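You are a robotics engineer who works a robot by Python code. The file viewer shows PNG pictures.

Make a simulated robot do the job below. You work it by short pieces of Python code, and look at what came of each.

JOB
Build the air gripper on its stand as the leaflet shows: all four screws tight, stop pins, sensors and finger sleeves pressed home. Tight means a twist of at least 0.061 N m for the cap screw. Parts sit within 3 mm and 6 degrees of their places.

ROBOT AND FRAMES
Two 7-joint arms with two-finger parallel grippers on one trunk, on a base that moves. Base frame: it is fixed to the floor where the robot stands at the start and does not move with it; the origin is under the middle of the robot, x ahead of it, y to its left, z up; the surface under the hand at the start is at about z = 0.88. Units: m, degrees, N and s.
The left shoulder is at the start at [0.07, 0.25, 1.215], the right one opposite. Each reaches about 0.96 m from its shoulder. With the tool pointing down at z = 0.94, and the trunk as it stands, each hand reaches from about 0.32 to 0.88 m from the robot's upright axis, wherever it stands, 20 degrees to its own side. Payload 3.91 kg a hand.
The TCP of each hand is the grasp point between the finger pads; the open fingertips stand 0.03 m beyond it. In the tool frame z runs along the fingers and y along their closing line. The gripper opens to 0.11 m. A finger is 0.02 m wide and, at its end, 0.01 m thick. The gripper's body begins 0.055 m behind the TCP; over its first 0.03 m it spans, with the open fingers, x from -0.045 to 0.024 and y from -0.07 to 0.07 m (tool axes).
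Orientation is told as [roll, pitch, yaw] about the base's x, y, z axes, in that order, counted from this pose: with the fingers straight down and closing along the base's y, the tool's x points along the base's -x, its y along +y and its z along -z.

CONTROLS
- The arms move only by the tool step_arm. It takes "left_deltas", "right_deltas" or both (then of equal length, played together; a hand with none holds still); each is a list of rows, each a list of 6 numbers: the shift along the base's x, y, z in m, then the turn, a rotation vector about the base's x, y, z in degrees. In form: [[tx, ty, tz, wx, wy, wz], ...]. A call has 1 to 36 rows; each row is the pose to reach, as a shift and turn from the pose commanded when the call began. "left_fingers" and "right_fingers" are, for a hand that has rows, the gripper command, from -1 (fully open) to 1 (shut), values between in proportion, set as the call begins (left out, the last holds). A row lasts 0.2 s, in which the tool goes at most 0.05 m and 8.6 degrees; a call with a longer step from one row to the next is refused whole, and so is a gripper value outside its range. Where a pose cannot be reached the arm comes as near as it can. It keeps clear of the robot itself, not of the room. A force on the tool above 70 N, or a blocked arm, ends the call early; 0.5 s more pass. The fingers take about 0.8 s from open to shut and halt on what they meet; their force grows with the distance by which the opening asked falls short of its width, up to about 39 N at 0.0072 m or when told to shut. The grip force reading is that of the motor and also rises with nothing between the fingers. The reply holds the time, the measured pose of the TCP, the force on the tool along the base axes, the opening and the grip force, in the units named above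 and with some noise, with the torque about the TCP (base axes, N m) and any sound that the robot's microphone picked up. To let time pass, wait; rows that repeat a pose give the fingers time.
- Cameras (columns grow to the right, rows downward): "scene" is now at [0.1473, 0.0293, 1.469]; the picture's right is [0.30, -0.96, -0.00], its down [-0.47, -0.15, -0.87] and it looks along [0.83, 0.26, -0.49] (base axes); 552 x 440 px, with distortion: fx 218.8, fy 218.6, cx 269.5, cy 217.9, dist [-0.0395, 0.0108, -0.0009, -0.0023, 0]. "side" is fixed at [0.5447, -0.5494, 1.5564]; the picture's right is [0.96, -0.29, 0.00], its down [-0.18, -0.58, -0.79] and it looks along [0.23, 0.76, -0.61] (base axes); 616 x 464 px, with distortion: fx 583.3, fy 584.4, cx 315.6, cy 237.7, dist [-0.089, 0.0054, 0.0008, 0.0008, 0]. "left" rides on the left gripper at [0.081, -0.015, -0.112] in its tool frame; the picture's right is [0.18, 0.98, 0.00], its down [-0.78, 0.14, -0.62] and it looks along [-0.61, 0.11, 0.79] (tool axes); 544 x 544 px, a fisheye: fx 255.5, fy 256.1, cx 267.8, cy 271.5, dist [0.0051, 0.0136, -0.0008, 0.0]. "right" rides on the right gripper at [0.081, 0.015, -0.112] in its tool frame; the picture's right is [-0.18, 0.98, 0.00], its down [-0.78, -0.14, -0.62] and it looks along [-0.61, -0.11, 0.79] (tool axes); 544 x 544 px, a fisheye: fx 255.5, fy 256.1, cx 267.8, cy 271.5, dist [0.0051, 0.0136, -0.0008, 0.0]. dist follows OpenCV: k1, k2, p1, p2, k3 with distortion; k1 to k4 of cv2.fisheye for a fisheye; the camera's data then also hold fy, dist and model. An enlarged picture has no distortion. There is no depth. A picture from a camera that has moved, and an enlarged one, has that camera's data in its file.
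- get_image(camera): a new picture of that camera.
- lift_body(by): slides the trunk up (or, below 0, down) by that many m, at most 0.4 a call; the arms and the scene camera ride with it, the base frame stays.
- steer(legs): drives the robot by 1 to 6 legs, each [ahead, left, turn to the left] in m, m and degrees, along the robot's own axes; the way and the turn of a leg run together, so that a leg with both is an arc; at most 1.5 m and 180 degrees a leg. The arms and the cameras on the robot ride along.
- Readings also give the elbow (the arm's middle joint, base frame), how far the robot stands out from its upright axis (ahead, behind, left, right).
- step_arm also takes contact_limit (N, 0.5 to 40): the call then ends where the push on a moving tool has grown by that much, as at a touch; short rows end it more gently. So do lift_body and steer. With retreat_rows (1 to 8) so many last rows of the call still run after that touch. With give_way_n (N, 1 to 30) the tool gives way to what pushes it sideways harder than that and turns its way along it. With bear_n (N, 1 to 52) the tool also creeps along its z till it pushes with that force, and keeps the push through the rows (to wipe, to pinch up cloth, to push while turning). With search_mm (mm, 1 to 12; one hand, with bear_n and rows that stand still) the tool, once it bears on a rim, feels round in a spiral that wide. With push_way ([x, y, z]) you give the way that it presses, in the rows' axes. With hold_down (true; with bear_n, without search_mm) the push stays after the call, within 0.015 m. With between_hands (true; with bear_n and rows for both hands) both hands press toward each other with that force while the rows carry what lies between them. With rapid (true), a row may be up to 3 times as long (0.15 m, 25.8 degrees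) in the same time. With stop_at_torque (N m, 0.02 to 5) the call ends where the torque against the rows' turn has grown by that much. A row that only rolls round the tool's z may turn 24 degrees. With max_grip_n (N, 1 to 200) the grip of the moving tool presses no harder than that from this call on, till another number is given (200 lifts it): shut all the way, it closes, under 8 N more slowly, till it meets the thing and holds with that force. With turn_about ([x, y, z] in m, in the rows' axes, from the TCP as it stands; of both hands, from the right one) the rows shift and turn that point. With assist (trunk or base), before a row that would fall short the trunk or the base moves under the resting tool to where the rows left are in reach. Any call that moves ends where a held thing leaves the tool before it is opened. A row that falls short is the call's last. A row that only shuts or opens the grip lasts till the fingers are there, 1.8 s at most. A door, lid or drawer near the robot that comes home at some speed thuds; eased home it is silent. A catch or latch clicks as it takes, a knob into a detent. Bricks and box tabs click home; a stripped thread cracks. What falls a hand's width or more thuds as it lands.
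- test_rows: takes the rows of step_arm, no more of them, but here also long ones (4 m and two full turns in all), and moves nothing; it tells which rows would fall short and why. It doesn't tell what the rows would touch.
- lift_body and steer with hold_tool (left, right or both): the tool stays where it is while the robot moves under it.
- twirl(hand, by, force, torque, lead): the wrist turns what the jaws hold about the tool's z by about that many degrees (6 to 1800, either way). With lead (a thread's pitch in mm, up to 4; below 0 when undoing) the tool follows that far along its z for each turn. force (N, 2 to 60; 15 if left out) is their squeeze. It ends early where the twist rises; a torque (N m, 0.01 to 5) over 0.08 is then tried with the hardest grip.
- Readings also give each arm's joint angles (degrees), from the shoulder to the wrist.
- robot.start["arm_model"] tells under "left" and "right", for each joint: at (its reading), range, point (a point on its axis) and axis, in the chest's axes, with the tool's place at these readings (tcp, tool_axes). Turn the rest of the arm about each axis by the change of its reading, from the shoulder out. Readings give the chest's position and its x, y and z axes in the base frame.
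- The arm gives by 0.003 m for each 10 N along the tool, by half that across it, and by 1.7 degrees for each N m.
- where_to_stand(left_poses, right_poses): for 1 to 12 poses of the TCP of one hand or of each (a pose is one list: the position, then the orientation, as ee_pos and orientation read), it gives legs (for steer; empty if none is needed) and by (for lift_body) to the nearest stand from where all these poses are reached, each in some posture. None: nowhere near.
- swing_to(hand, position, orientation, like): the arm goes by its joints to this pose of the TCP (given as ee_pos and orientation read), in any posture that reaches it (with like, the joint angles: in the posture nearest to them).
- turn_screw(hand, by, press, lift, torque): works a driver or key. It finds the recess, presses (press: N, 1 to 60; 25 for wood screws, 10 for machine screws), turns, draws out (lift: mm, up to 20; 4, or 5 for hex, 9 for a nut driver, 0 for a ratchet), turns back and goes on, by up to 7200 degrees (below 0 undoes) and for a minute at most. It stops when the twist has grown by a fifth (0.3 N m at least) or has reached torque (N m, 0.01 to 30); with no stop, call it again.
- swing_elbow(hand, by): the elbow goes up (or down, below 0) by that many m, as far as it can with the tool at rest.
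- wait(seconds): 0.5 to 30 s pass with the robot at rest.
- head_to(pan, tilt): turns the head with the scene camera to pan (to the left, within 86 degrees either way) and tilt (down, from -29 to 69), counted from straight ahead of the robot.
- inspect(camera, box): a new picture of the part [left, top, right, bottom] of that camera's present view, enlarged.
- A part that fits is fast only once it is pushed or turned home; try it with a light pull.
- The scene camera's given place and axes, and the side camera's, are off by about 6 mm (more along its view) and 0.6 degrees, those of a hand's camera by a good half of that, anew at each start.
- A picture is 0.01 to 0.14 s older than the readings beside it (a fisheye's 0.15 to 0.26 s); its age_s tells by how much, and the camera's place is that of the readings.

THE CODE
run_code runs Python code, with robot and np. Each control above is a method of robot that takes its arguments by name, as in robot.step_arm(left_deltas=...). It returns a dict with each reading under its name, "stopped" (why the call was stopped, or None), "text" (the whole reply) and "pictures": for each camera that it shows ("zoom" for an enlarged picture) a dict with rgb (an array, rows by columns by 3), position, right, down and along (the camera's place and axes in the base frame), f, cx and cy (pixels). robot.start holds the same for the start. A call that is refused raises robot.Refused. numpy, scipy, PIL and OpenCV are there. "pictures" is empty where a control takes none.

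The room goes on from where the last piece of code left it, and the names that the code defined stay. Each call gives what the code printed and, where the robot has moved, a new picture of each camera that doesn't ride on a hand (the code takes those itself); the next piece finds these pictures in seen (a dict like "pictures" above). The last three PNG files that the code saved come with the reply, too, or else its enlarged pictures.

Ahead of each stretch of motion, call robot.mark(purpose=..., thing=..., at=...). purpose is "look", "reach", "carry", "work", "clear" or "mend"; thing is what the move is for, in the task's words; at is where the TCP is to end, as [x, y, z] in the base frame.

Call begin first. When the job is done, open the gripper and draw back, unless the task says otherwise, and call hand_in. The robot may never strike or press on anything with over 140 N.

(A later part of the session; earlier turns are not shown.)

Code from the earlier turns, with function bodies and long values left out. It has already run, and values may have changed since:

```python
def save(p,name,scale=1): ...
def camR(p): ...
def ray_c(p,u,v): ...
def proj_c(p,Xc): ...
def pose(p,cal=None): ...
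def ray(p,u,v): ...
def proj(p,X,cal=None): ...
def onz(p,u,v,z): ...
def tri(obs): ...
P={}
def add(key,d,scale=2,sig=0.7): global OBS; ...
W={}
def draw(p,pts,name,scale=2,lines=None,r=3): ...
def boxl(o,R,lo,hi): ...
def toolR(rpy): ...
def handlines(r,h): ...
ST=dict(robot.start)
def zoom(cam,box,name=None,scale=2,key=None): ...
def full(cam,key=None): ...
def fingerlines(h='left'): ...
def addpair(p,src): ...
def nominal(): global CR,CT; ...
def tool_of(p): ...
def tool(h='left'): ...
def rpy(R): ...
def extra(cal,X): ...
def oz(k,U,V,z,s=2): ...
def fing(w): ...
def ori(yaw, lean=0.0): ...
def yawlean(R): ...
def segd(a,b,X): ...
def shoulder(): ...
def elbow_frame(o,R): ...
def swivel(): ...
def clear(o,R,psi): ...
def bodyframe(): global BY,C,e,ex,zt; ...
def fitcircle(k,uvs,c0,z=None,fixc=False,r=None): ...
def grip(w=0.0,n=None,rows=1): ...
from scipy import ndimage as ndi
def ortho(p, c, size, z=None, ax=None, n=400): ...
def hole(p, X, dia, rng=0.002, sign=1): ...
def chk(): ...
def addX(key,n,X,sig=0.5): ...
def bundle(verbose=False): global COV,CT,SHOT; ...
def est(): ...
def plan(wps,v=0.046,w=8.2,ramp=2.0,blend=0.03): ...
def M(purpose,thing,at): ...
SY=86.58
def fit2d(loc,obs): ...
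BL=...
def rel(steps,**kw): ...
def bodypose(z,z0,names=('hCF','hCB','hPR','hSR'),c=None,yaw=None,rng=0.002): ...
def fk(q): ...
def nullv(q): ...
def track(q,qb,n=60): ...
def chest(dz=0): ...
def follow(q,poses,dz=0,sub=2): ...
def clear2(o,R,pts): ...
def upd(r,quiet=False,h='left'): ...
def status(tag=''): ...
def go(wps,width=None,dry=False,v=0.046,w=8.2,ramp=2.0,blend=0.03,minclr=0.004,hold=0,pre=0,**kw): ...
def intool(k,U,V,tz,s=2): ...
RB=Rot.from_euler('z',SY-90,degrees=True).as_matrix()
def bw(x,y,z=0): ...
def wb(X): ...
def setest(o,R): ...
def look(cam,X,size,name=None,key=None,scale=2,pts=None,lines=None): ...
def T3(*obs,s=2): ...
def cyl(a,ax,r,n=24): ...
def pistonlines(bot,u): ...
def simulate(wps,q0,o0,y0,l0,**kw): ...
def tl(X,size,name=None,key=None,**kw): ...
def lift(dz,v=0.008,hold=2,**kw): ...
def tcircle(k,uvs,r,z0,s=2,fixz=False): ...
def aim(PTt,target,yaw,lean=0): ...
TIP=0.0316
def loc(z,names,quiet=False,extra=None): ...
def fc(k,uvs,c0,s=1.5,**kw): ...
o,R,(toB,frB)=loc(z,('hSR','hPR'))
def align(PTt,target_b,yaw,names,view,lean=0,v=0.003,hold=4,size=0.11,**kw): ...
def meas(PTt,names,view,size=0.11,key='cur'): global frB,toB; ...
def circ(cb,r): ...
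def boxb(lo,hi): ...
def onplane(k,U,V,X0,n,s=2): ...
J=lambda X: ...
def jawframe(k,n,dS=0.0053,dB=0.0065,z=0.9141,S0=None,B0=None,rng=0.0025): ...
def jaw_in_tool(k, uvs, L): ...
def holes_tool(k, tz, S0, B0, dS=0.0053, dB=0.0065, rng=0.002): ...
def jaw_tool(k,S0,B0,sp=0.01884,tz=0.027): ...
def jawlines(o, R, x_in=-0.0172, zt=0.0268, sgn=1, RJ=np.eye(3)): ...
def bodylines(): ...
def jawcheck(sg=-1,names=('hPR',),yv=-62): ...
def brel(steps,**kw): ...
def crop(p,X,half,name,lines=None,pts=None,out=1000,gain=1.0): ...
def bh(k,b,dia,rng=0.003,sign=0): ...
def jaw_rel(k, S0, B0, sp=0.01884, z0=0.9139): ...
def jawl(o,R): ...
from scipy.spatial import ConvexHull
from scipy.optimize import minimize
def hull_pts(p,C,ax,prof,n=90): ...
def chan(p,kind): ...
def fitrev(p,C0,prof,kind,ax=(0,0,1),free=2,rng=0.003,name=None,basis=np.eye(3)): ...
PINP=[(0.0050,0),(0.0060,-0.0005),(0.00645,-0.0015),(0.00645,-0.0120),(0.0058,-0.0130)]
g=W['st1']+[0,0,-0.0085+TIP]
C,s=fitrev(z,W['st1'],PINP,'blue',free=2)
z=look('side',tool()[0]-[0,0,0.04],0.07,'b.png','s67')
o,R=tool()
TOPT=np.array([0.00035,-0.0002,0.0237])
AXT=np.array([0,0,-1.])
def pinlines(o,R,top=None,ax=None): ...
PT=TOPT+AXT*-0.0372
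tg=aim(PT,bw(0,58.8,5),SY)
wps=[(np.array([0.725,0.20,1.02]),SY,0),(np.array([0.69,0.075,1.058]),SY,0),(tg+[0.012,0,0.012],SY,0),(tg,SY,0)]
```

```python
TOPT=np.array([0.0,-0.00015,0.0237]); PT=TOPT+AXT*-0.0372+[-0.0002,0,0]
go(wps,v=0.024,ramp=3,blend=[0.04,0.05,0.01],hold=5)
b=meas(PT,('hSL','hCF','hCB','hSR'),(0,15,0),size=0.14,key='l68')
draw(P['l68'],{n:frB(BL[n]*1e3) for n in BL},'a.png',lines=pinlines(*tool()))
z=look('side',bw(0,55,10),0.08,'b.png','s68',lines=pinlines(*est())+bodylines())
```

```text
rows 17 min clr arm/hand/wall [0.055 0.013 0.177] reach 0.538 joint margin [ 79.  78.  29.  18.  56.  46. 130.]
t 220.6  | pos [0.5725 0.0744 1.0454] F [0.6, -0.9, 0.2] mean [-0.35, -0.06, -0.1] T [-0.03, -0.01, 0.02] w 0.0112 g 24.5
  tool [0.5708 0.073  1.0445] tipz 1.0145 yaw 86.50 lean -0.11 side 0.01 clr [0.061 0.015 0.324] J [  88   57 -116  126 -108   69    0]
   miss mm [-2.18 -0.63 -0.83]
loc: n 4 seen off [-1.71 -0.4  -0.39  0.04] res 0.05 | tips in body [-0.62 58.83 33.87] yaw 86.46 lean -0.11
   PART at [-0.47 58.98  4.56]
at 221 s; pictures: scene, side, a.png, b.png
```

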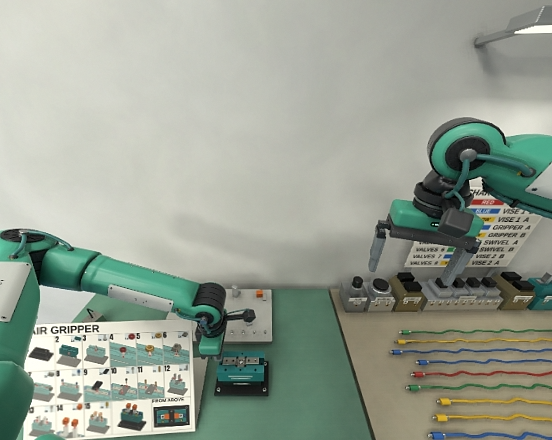

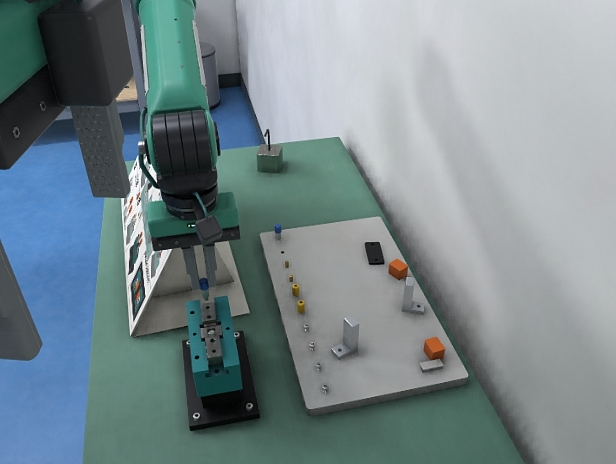

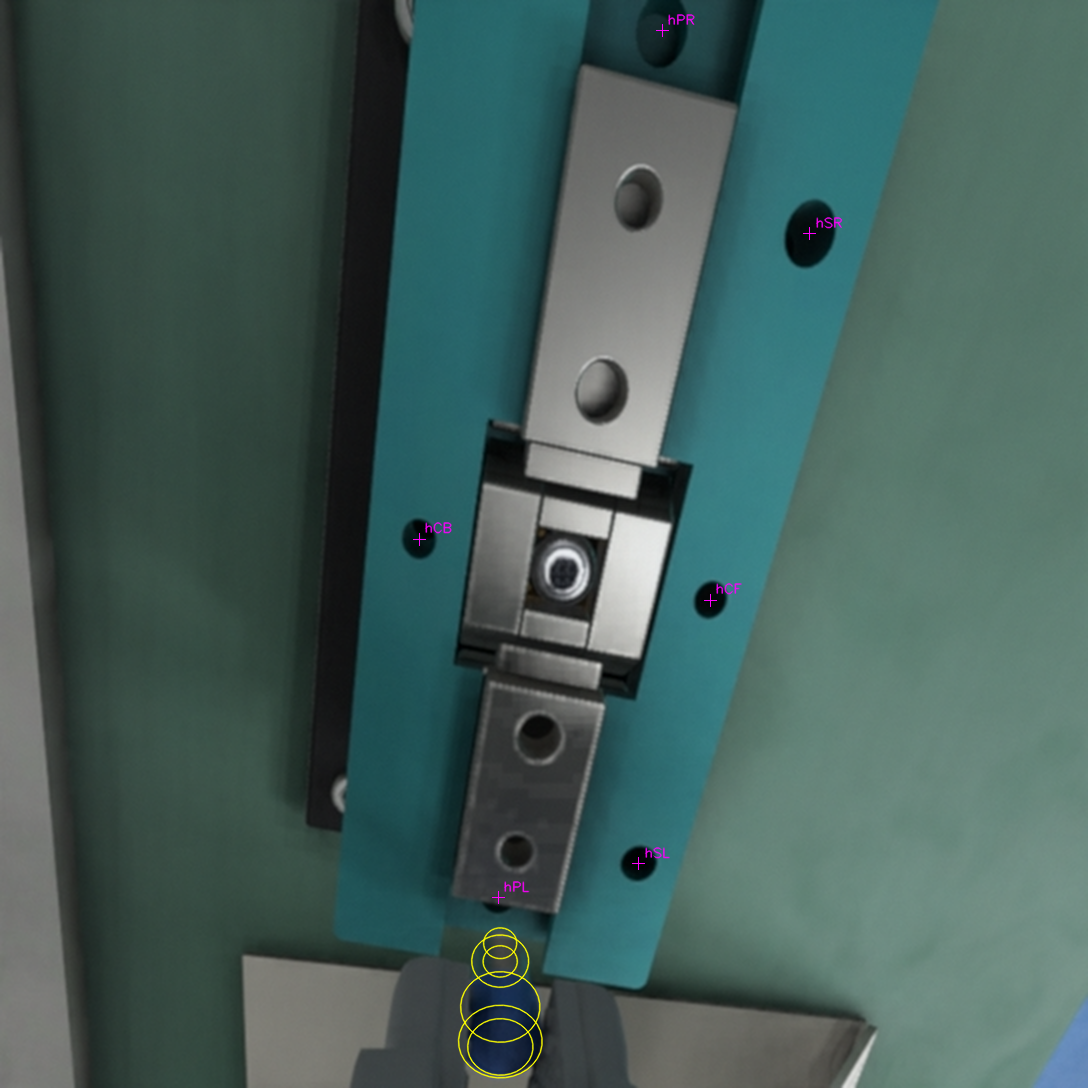

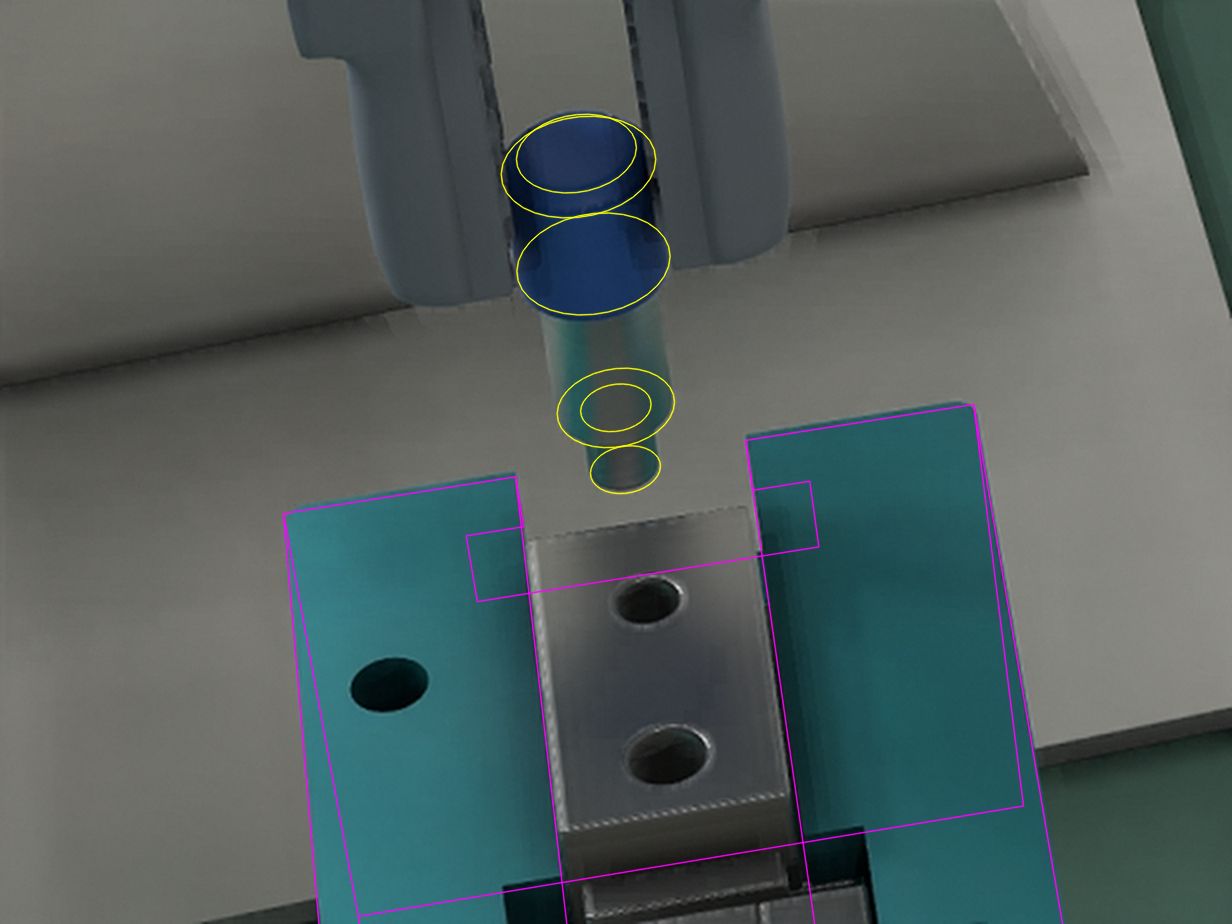

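```python
NL=('hSL','hCF','hCB','hSR')
M('carry','stop pin',aim(PT,bw(0,58.3,-12.5),SY))
b=align(PT,(0,58.3,-12.5),SY,NL[:3],(0,22,0),v=0.005,hold=5,contact_limit=4)
print(ST['left_mean force'])
```

```text
rows 6 min clr arm/hand/wall [0.047 0.015 0.322] reach 0.394 joint margin [ 82.  79.  30.  18.  55.  46. 171.]
t 223.6  | pos [0.5713 0.0734 1.0298] F [0.7, -1.9, 0.1] mean [0.01, -1.03, -0.01] T [-0.07, -0.02, 0.01] w 0.0116 g 24.3
  tool [0.5717 0.0716 1.0276] tipz 0.9976 yaw 86.58 lean 0.21 side -0.46 clr [0.048 0.016 0.323] J [  88   56 -118  125 -110   67    1]
   miss mm [-1.23 -0.92 -0.19]
loc: n 3 seen off [ 0.07 -0.44 -0.61  0.17] res 0.06 | tips in body [-0.99 57.67 17.22] yaw 86.41 lean 0.21
   PART at [ -0.61  57.98 -12.08]
[0.01, -1.03, -0.01]
at 224 s; pictures: scene, side, 651_zoom.png
```

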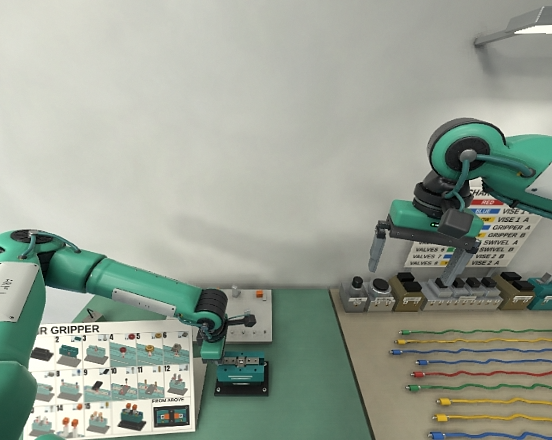

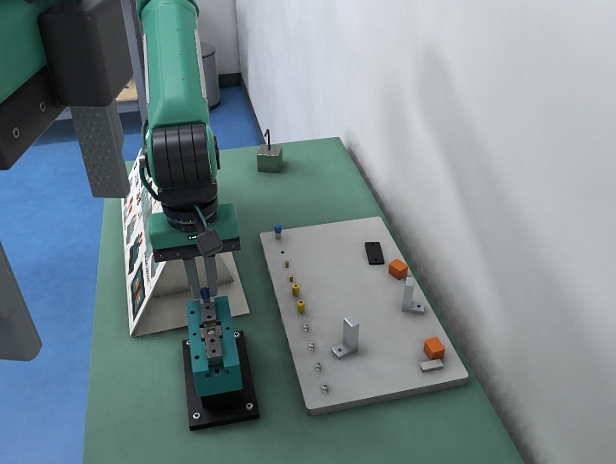

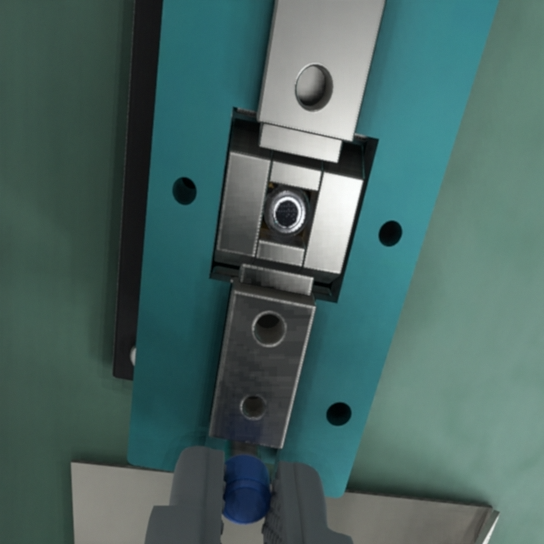

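```python
o,R=est()
z=look('side',bw(0,55,5),0.06,'b.png','s69',lines=pinlines(o,R)+bodylines())
z=tl([0,0,0.045],0.06,None,'l69')
crop(z,tool()[0]+tool()[1]@np.array([0,0,0.042]),150,'a.png',lines=pinlines(*tool()),gain=1.5)
z=look('scene',bw(0,58,0),0.07,'c.png','c69',lines=pinlines(o,R)+bodylines())
```

```text
at 224 s; pictures: b.png, a.png, c.png
```

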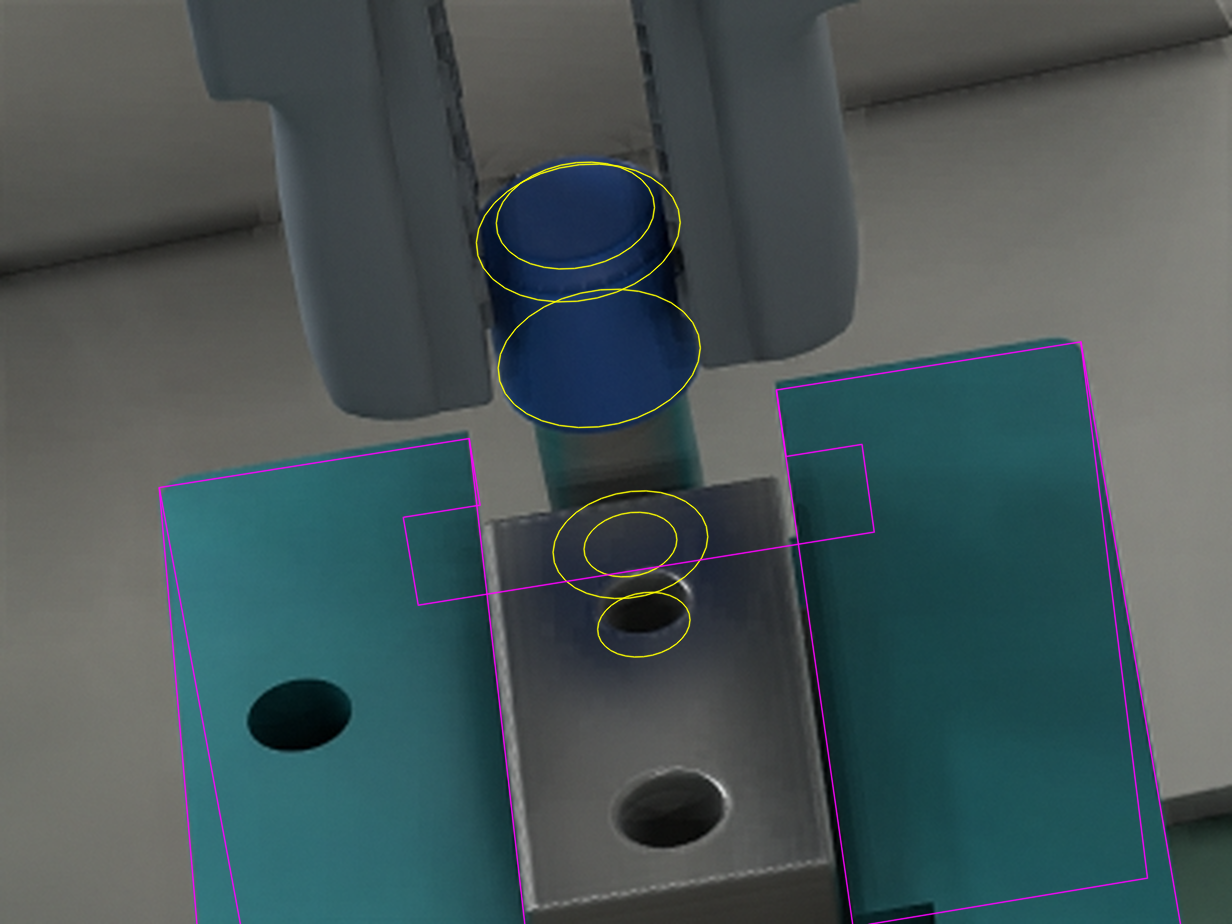

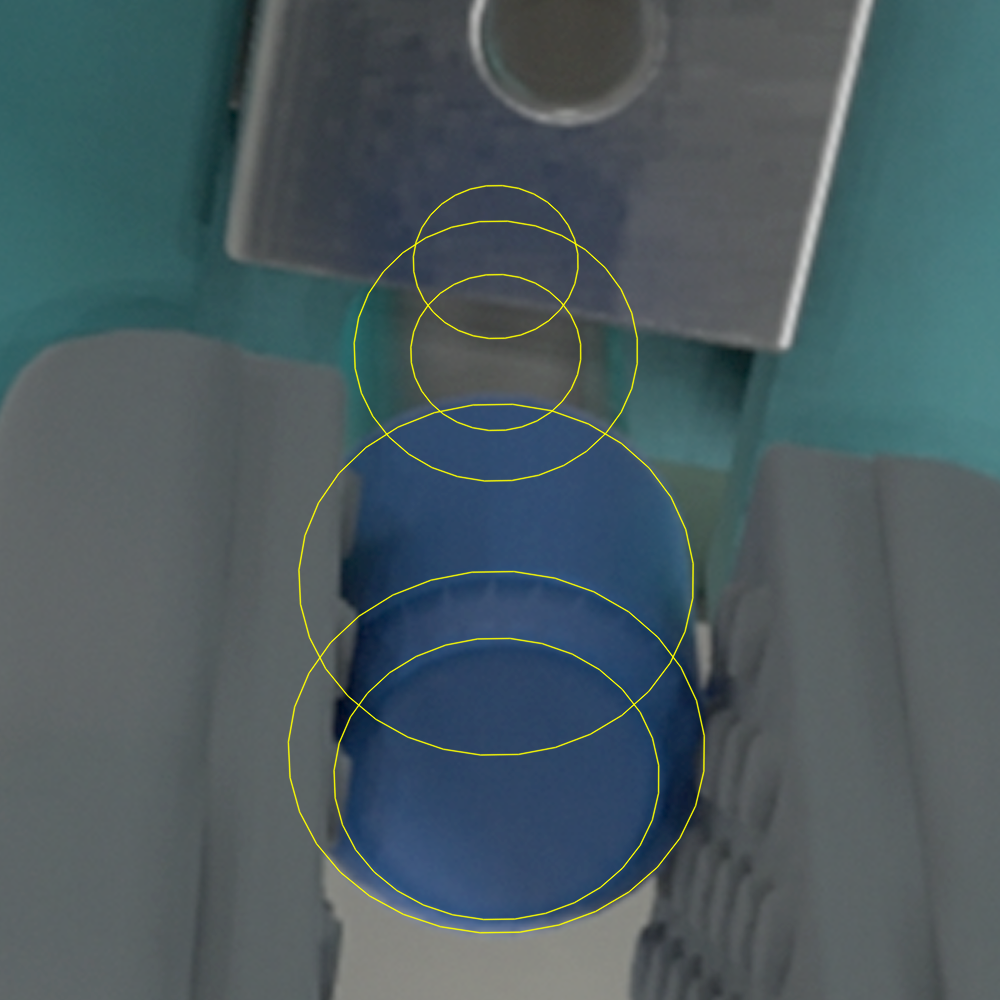

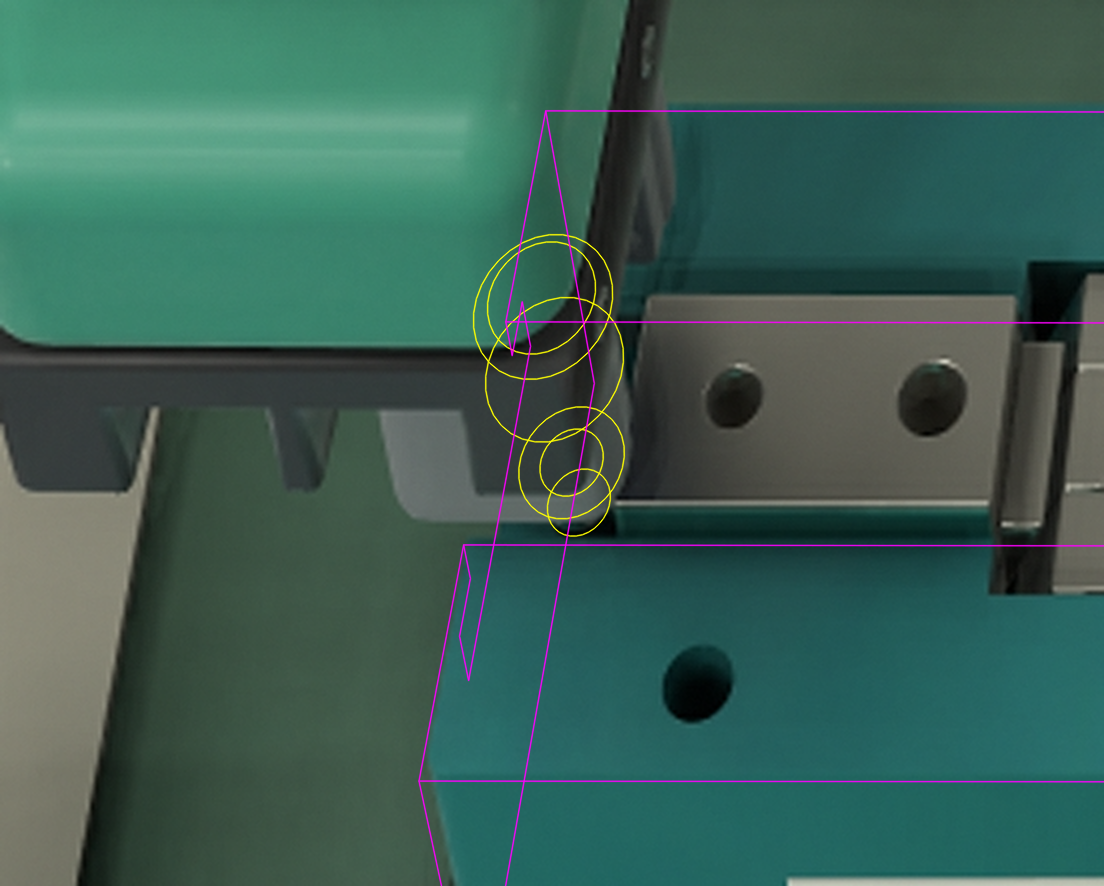

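```python
M('work','stop pin',aim(PT,bw(0,58.3,-22),SY))
r=brel([[0.3,0,0],[0.5,0,0]]+[[0.5,0,0]]*4,bear_n=20,left_fingers=1,max_grip_n=200)
b=meas(PT,NL[:3],(0,22,0))
o,R=est()
z=look('side',bw(0,55,5),0.06,'b.png','s70',lines=pinlines(o,R)+bodylines())
z=tl([0,0,0.045],0.06,None,'l70')
f=crop(z,tool()[0]+tool()[1]@np.array([0,0,0.042]),150,'a.png',lines=pinlines(*tool()),gain=1.5)
```

```text
t 225.1  | pos [0.5734 0.0727 1.019 ] F [-0.2, 0.2, 12.7] mean [0.16, -0.04, 11.24] T [-0.02, -0.03, 0.01] w 0.0116 g 24.4
   > heard: snap
  tool [0.5722 0.0707 1.0178] tipz 0.9878 yaw 86.45 lean 0.24 side -0.72 clr [0.04  0.017 0.323] J [  86   55 -118  124 -112   66    2]
loc: n 3 seen off [-0.22 -1.61 -1.22  0.09] res 0.06 | tips in body [-0.16 57.94  8.01] yaw 86.36 lean 0.24
   PART at [  0.36  58.26 -21.29]
at 225 s; pictures: scene, side, b.png, a.png
```

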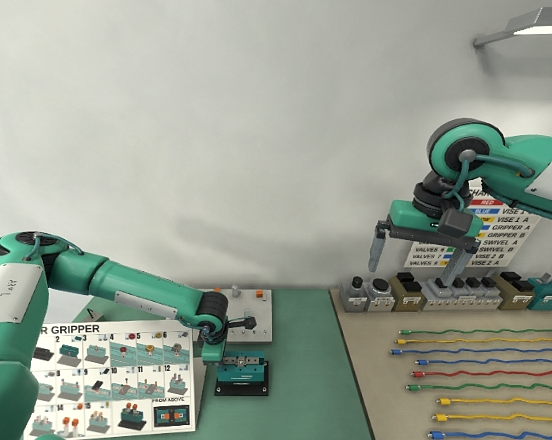

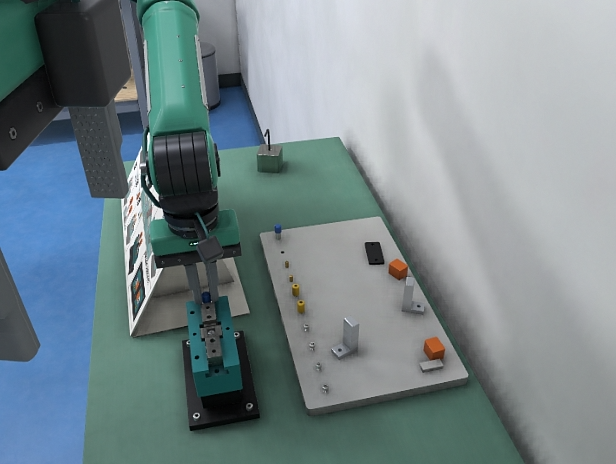

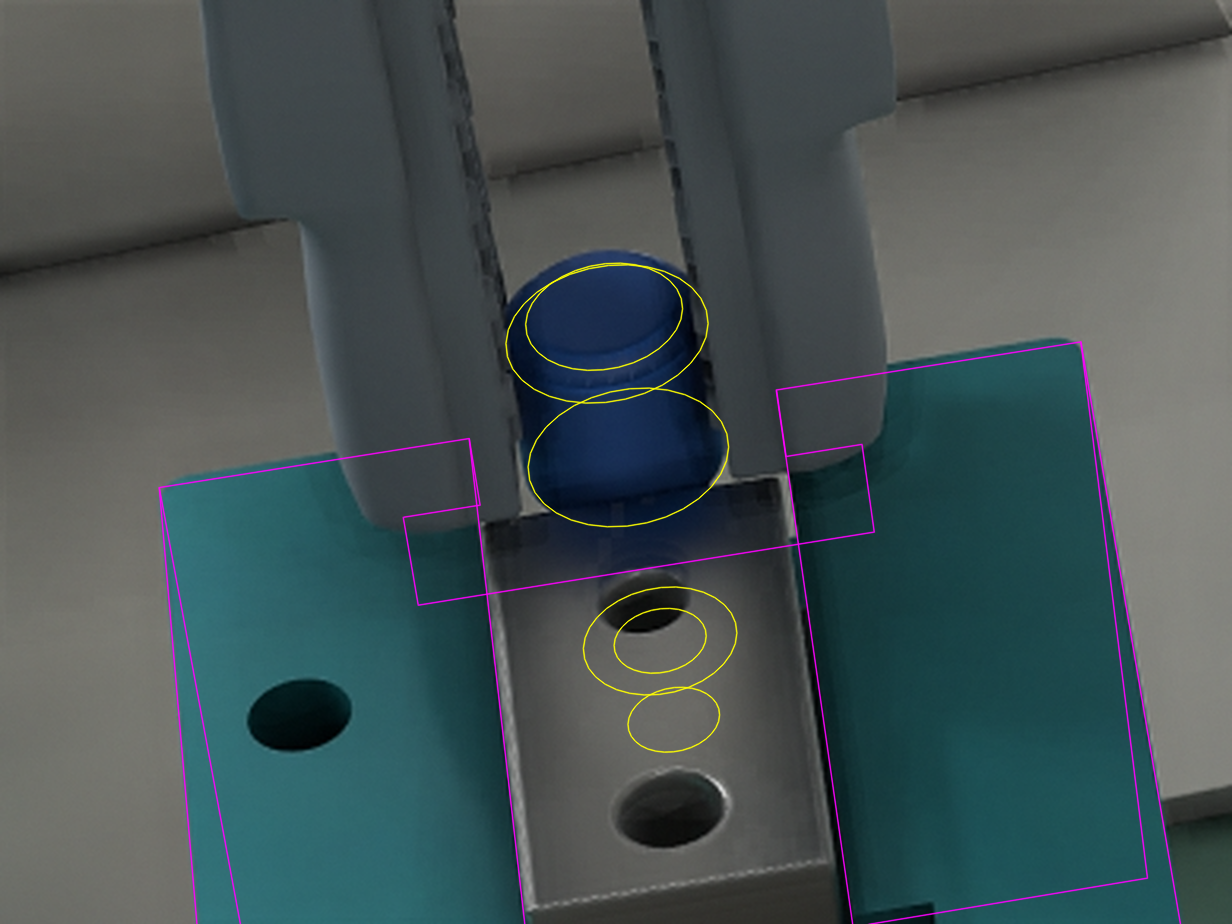

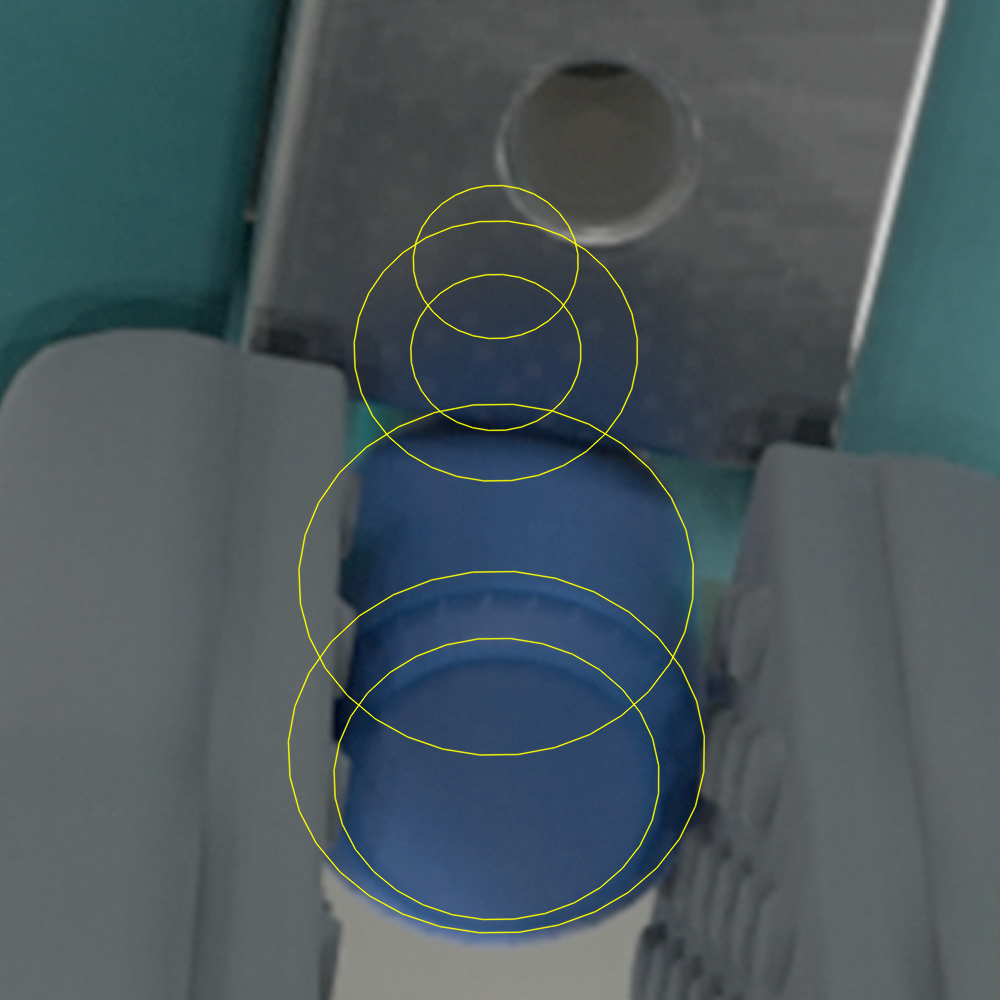

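```python
r=rel([[0,0,0]]*7,bear_n=3,push_way=[0,0,1])
b=meas(PT,NL[:3],(0,22,0))
z=look('side',bw(0,55,5),0.06,None,'s71')
Bx=np.c_[RB[:,0],[0,0,1],RB[:,1]]
def pinheight(z,y):
    C,s=fitrev(z,bw(0,y,15.2),PINP[:4],'blue',basis=Bx); print('side: pin top',wb(C).round(2),s); return C
C=pinheight(z,58.3); print('hSL in side',bh('s71',(-22.4,41.9,0),.0065))
f=crop(z,C,200,'b.png',lines=[cyl(C+np.array([0,0,h]),[0,0,1],r) for r,h in PINP])
z=tl([0,0,0.045],0.06,None,'l71')
C,s=fitrev(z,frB([0,58.3,15.2]),PINP[:4],'blue',basis=Bx); print('hand: pin top',toB(C).round(2),s)
f=crop(z,C,150,'a.png',lines=[cyl(C+np.array([0,0,h]),[0,0,1],r) for r,h in PINP],gain=1.5)
```

```text
t 226.8  | pos [0.5725 0.0741 1.0201] F [-0.1, 1.1, -3.7] mean [-0.19, -0.84, -3.96] T [0.07, 0.01, 0.03] w 0.0115 g 24.8
  tool [0.5716 0.073  1.0185] tipz 0.9885 yaw 86.52 lean 0.39 side -0.39 clr [0.04  0.015 0.323] J [  86   55 -118  124 -111   67    2]
loc: n 3 seen off [-1.02 -0.31  0.47  0.17] res 0.04 | tips in body [-0.14 59.06  7.01] yaw 86.35 lean 0.39
   PART at [  0.21  59.47 -22.28]
side: pin top [-0.26 58.3  17.57] 3.7028558776290628
hSL in side (array([-22.82,  42.74,   0.  ]), np.float64(6.53), np.float64(10.0))
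hand: pin top [ 0.12 58.3  17.42] 4.0626827186936545
at 227 s; pictures: scene, side, b.png, a.png
```

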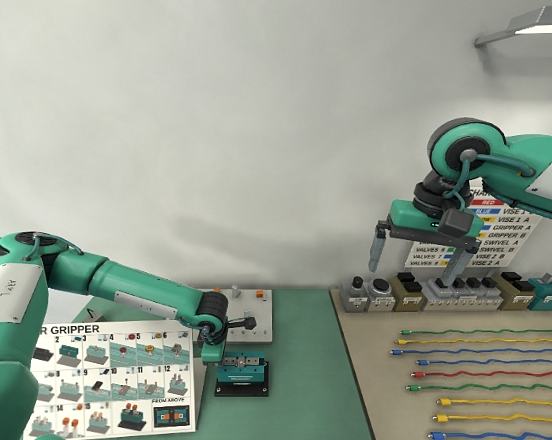

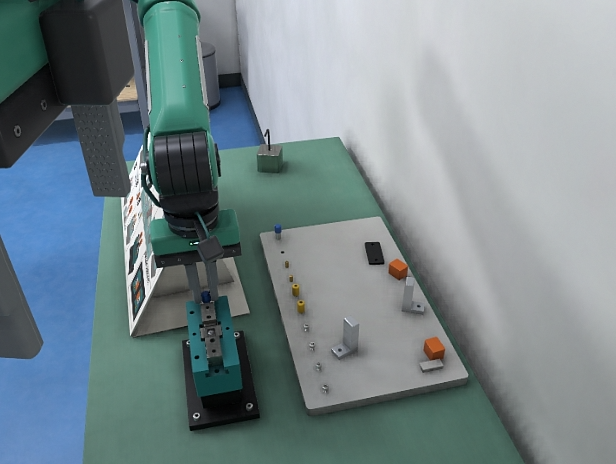

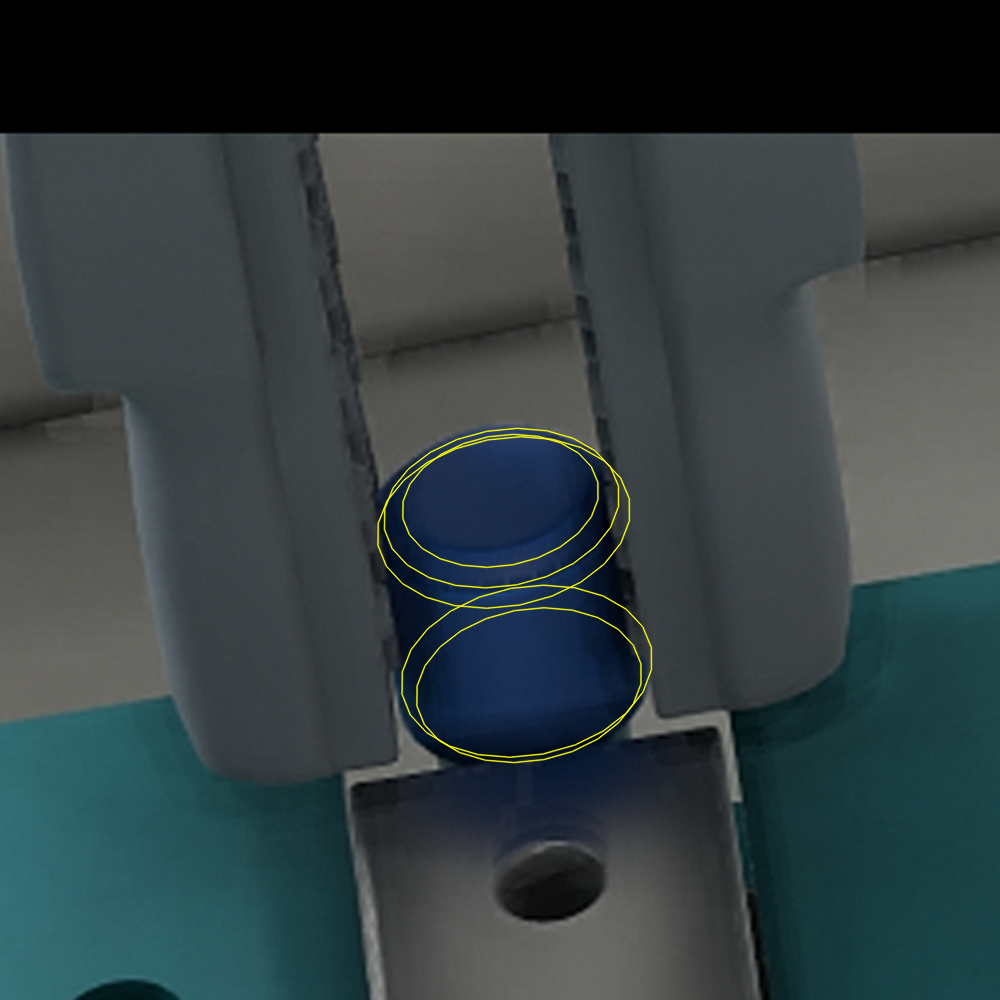

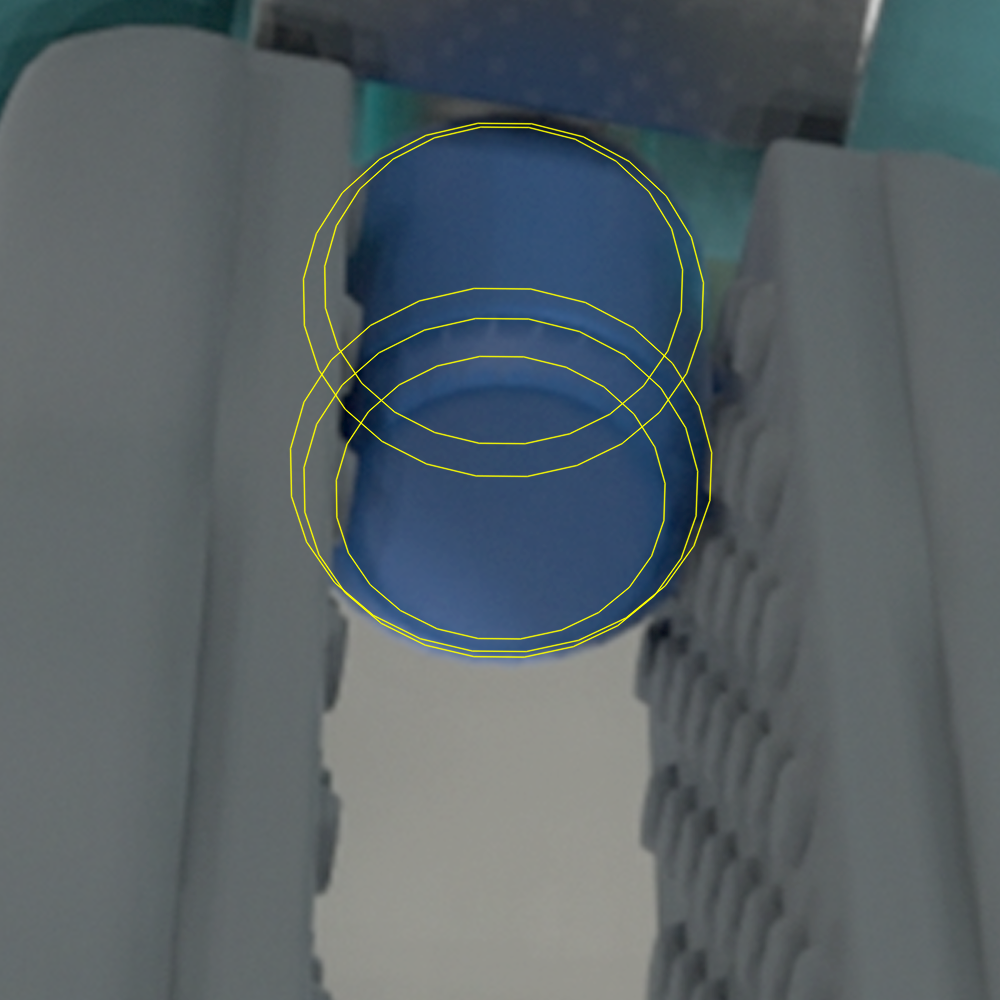

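```python
o,R=tool()
M('clear','stop pin',o+[0,0,0.03])
grip(0.026,200)
g=W['st2']+[0,0,-0.008+TIP]
M('reach','stop pin',g)
wps=[(o+[0,0,0.03],SY,0),(np.array([0.69,0.08,1.05]),SY,0),(g+[0,-0.005,0.055],SY,0),(g+[0,0,0.02],SY,0),(g,SY,0)]
go(wps,blend=[0.015,0.05,0.03,0.005],ramp=3,hold=5)
z=tl([0,0,0.035],0.07,None,'l72')
C,s=fitrev(z,W['st2'],PINP,'blue'); o,R=tool(); print(C,s,'top - tips',((C-o-TIP*R[:,2])*1e3).round(2))
C3,s=fitrev(z,C,PINP,'blue',free=3,rng=0.0005); print('free z',((C3-o-TIP*R[:,2])*1e3).round(2))
z=look('side',W['st2'],0.07,'b.png','s72',lines=fingerlines())
z=look('side',bw(0,55,5),0.06,None,'s72b'); C1=pinheight(z,58.3); print('hSL in side',bh('s72b',(-22.4,41.9,0),.0065))
z=look('scene',bw(0,55,5),0.06,'a.png','c72',lines=[cyl(bw(0,58.3,15.2+h*1e3),[0,0,1],r) for r,h in PINP[:4]]+bodylines())
```

```text
t 227.4  | pos [0.5736 0.0734 1.0207] F [0.7, 0.3, -0.9] mean [0.41, 0.51, -1.79] T [0.03, 0.0, 0.01] w 0.0266 g 0.1
  tool [0.5725 0.0716 1.0204] tipz 0.9904 yaw 86.50 lean 0.44 side -0.21 clr [0.042 0.016 0.322] J [  86   55 -118  124 -111   67    1]
rows 12 min clr arm/hand/wall [0.039 0.011 0.178] reach 0.561 joint margin [ 79.  74.  27.  19.  54.  47. 123.]
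t 231.5  | pos [0.7295 0.2983 0.9495] F [-0.4, 0.3, 0.1] mean [-0.16, -0.06, -0.03] T [0.0, -0.01, 0.02] w 0.0266 g 0.1
  tool [0.7289 0.2982 0.9485] tipz 0.9185 yaw 86.84 lean -0.29 side 0.00 clr [0.037 0.087 0.179] J [  83   71 -120   94  -95   53  -48]
   miss mm [-1.1   1.44  0.21]
[0.7303 0.2976 0.9247] 5.851150677819752 top - tips [ 1.45 -0.43  7.79]
free z [ 1.49 -0.87  8.6 ]
side: pin top [-0.52 58.3  17.64] 6.014995550090777
hSL in side (array([-22.82,  42.74,   0.  ]), np.float64(6.53), np.float64(11.3))
at 232 s; pictures: scene, side, b.png, a.png
```

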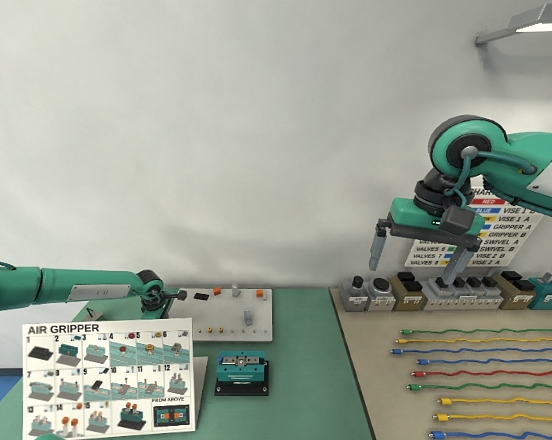

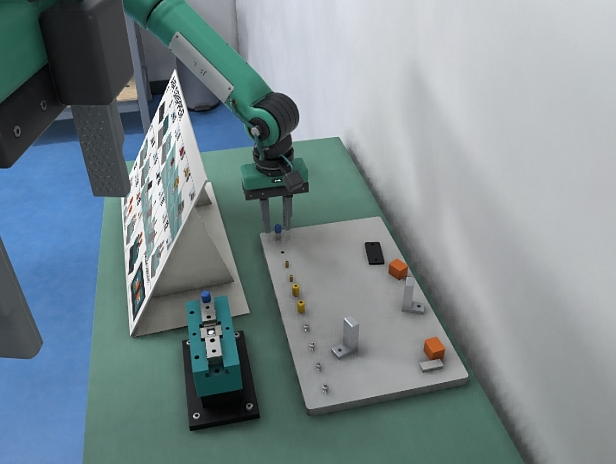

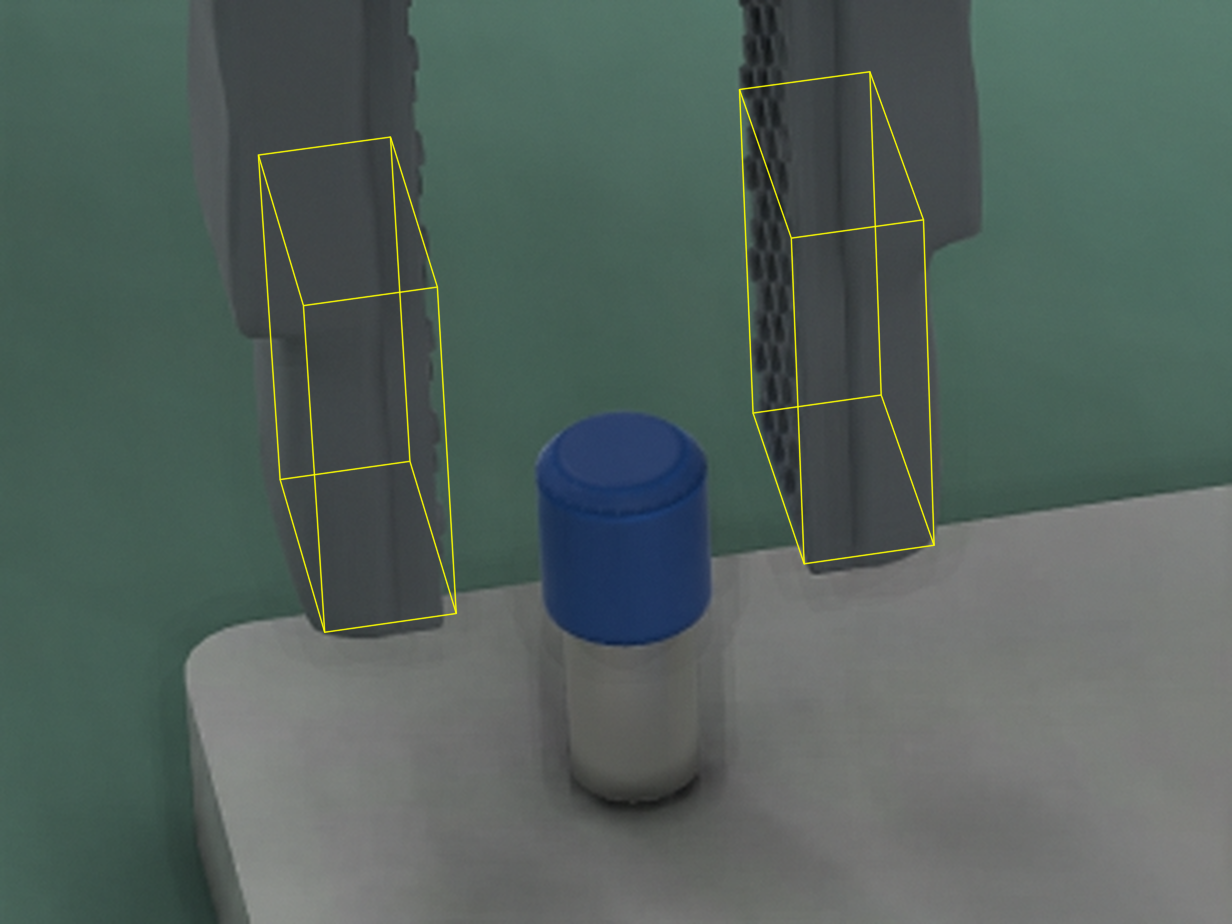

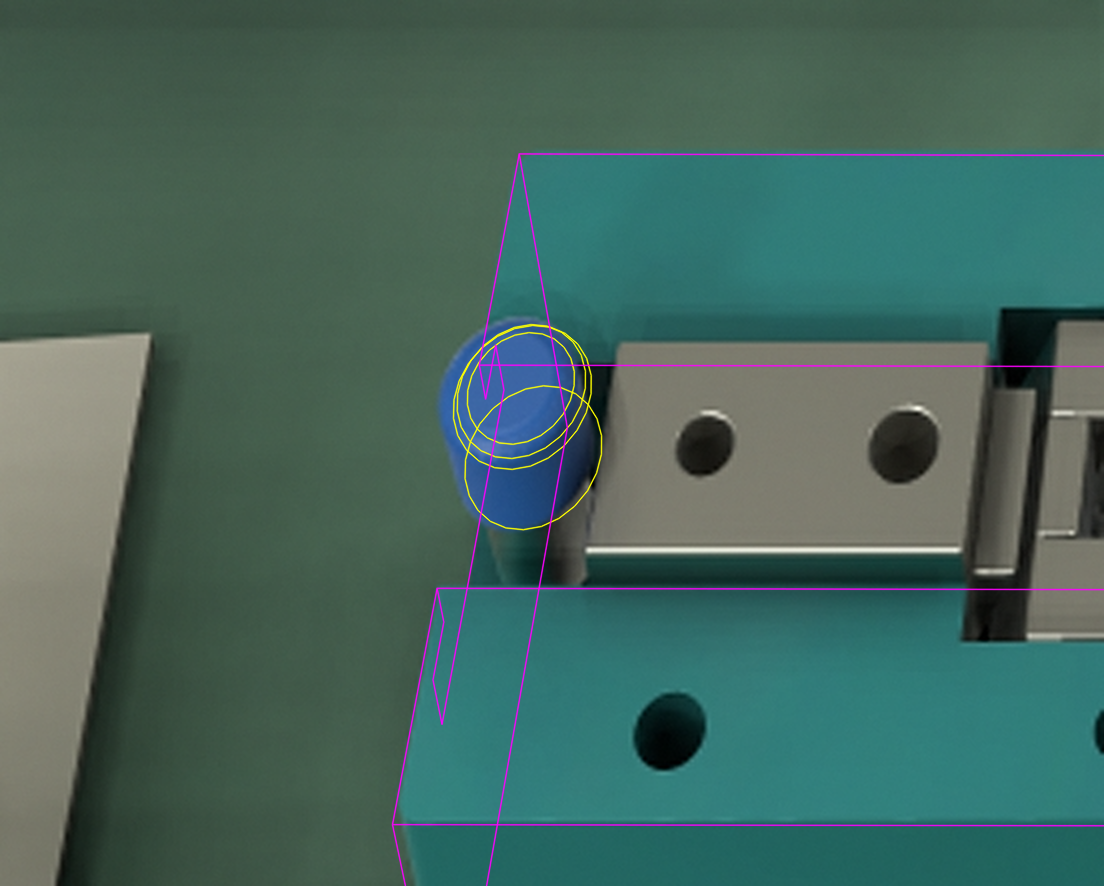

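```python
rel([[0.0014,-0.0004,0.0]]*2)
grip(0,30,rows=3)
z=tl([0,0,0.04],0.07,None,'l73')
o,R=tool(); C,s=fitrev(z,W['st2'],PINP,'blue',free=3); print('in tool',(R.T@(C-o)*1e3).round(2))
C2,s=fitrev(z,W['st2'],PINP,'blue',free=2); print('in tool',(R.T@(C2-o)*1e3).round(2)); TOPT=R.T@((C+C2)/2-o)
PT=TOPT+AXT*-0.0372
tg=aim(PT,bw(0,-58.8,5),SY)
M('carry','stop pin',tg)
lift(0.016,v=0.006,hold=0,contact_limit=12)
wps=[(np.array([0.728,0.27,1.0]),SY,0),(np.array([0.69,0.06,1.058]),SY,0),(tg+[0.03,0,0.016],SY,0),(tg,SY,0)]
go(wps,v=0.026,ramp=3,blend=[0.03,0.05,0.015],hold=5)
NR=('hSR','hPR','hCF','hCB')
z=tl([0,0,0.06],0.1,'a.png','l74',pts={n:bw(*(BL[n]*1e3)) for n in BL},lines=pinlines(*tool()))
z=look('side',bw(0,-58,10),0.08,'b.png','s74',lines=pinlines(*tool())+bodylines())
```

```text
t 232.2  | pos [0.7294 0.2986 0.9489] F [0.0, 0.1, -0.6] mean None T [0.04, -0.03, -0.04] w 0.0266 g 0.0
  tool [0.7305 0.2959 0.9491] tipz 0.9191 yaw 86.89 lean -0.35 side 0.06 clr [0.038 0.089 0.177] J [  83   71 -120   93  -95   54  -48]
t 233.5  | pos [0.7296 0.2984 0.9488] F [-0.9, 0.7, 0.6] mean [0.12, 0.17, 0.58] T [0.02, -0.01, 0.01] w 0.0116 g 24.3
  tool [0.7298 0.2965 0.9492] tipz 0.9192 yaw 86.80 lean -0.34 side -0.16 clr [0.037 0.087 0.178] J [  83   71 -120   94  -95   53  -48]
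in tool [ 0.16 -0.23 23.  ]
in tool [-0.71 -0.02 24.51]
t 234.8  | pos [0.7318 0.2971 0.9632] F [0.5, 0.4, -1.0] mean None T [0.01, 0.0, -0.01] w 0.0116 g 23.9
  tool [0.731  0.2957 0.9633] tipz 0.9333 yaw 86.84 lean -0.08 side -0.10 clr [0.045 0.089 0.177] J [  84   72 -119   95  -96   56  -48]
t 240.5  | pos [ 0.5682 -0.0433  1.0442] F [0.0, 0.3, 0.5] mean [0.08, -0.09, -0.17] T [-0.05, -0.01, -0.01] w 0.0116 g 24.2
  tool [ 0.5682 -0.044   1.043 ] tipz 1.0130 yaw 86.55 lean 0.06 side 0.31 clr [0.1   0.132 0.319] J [  89   38 -114  118 -103   69   10]
   miss mm [ 2.26  0.45 -2.36]
at 241 s; pictures: scene, side, a.png, b.png
```

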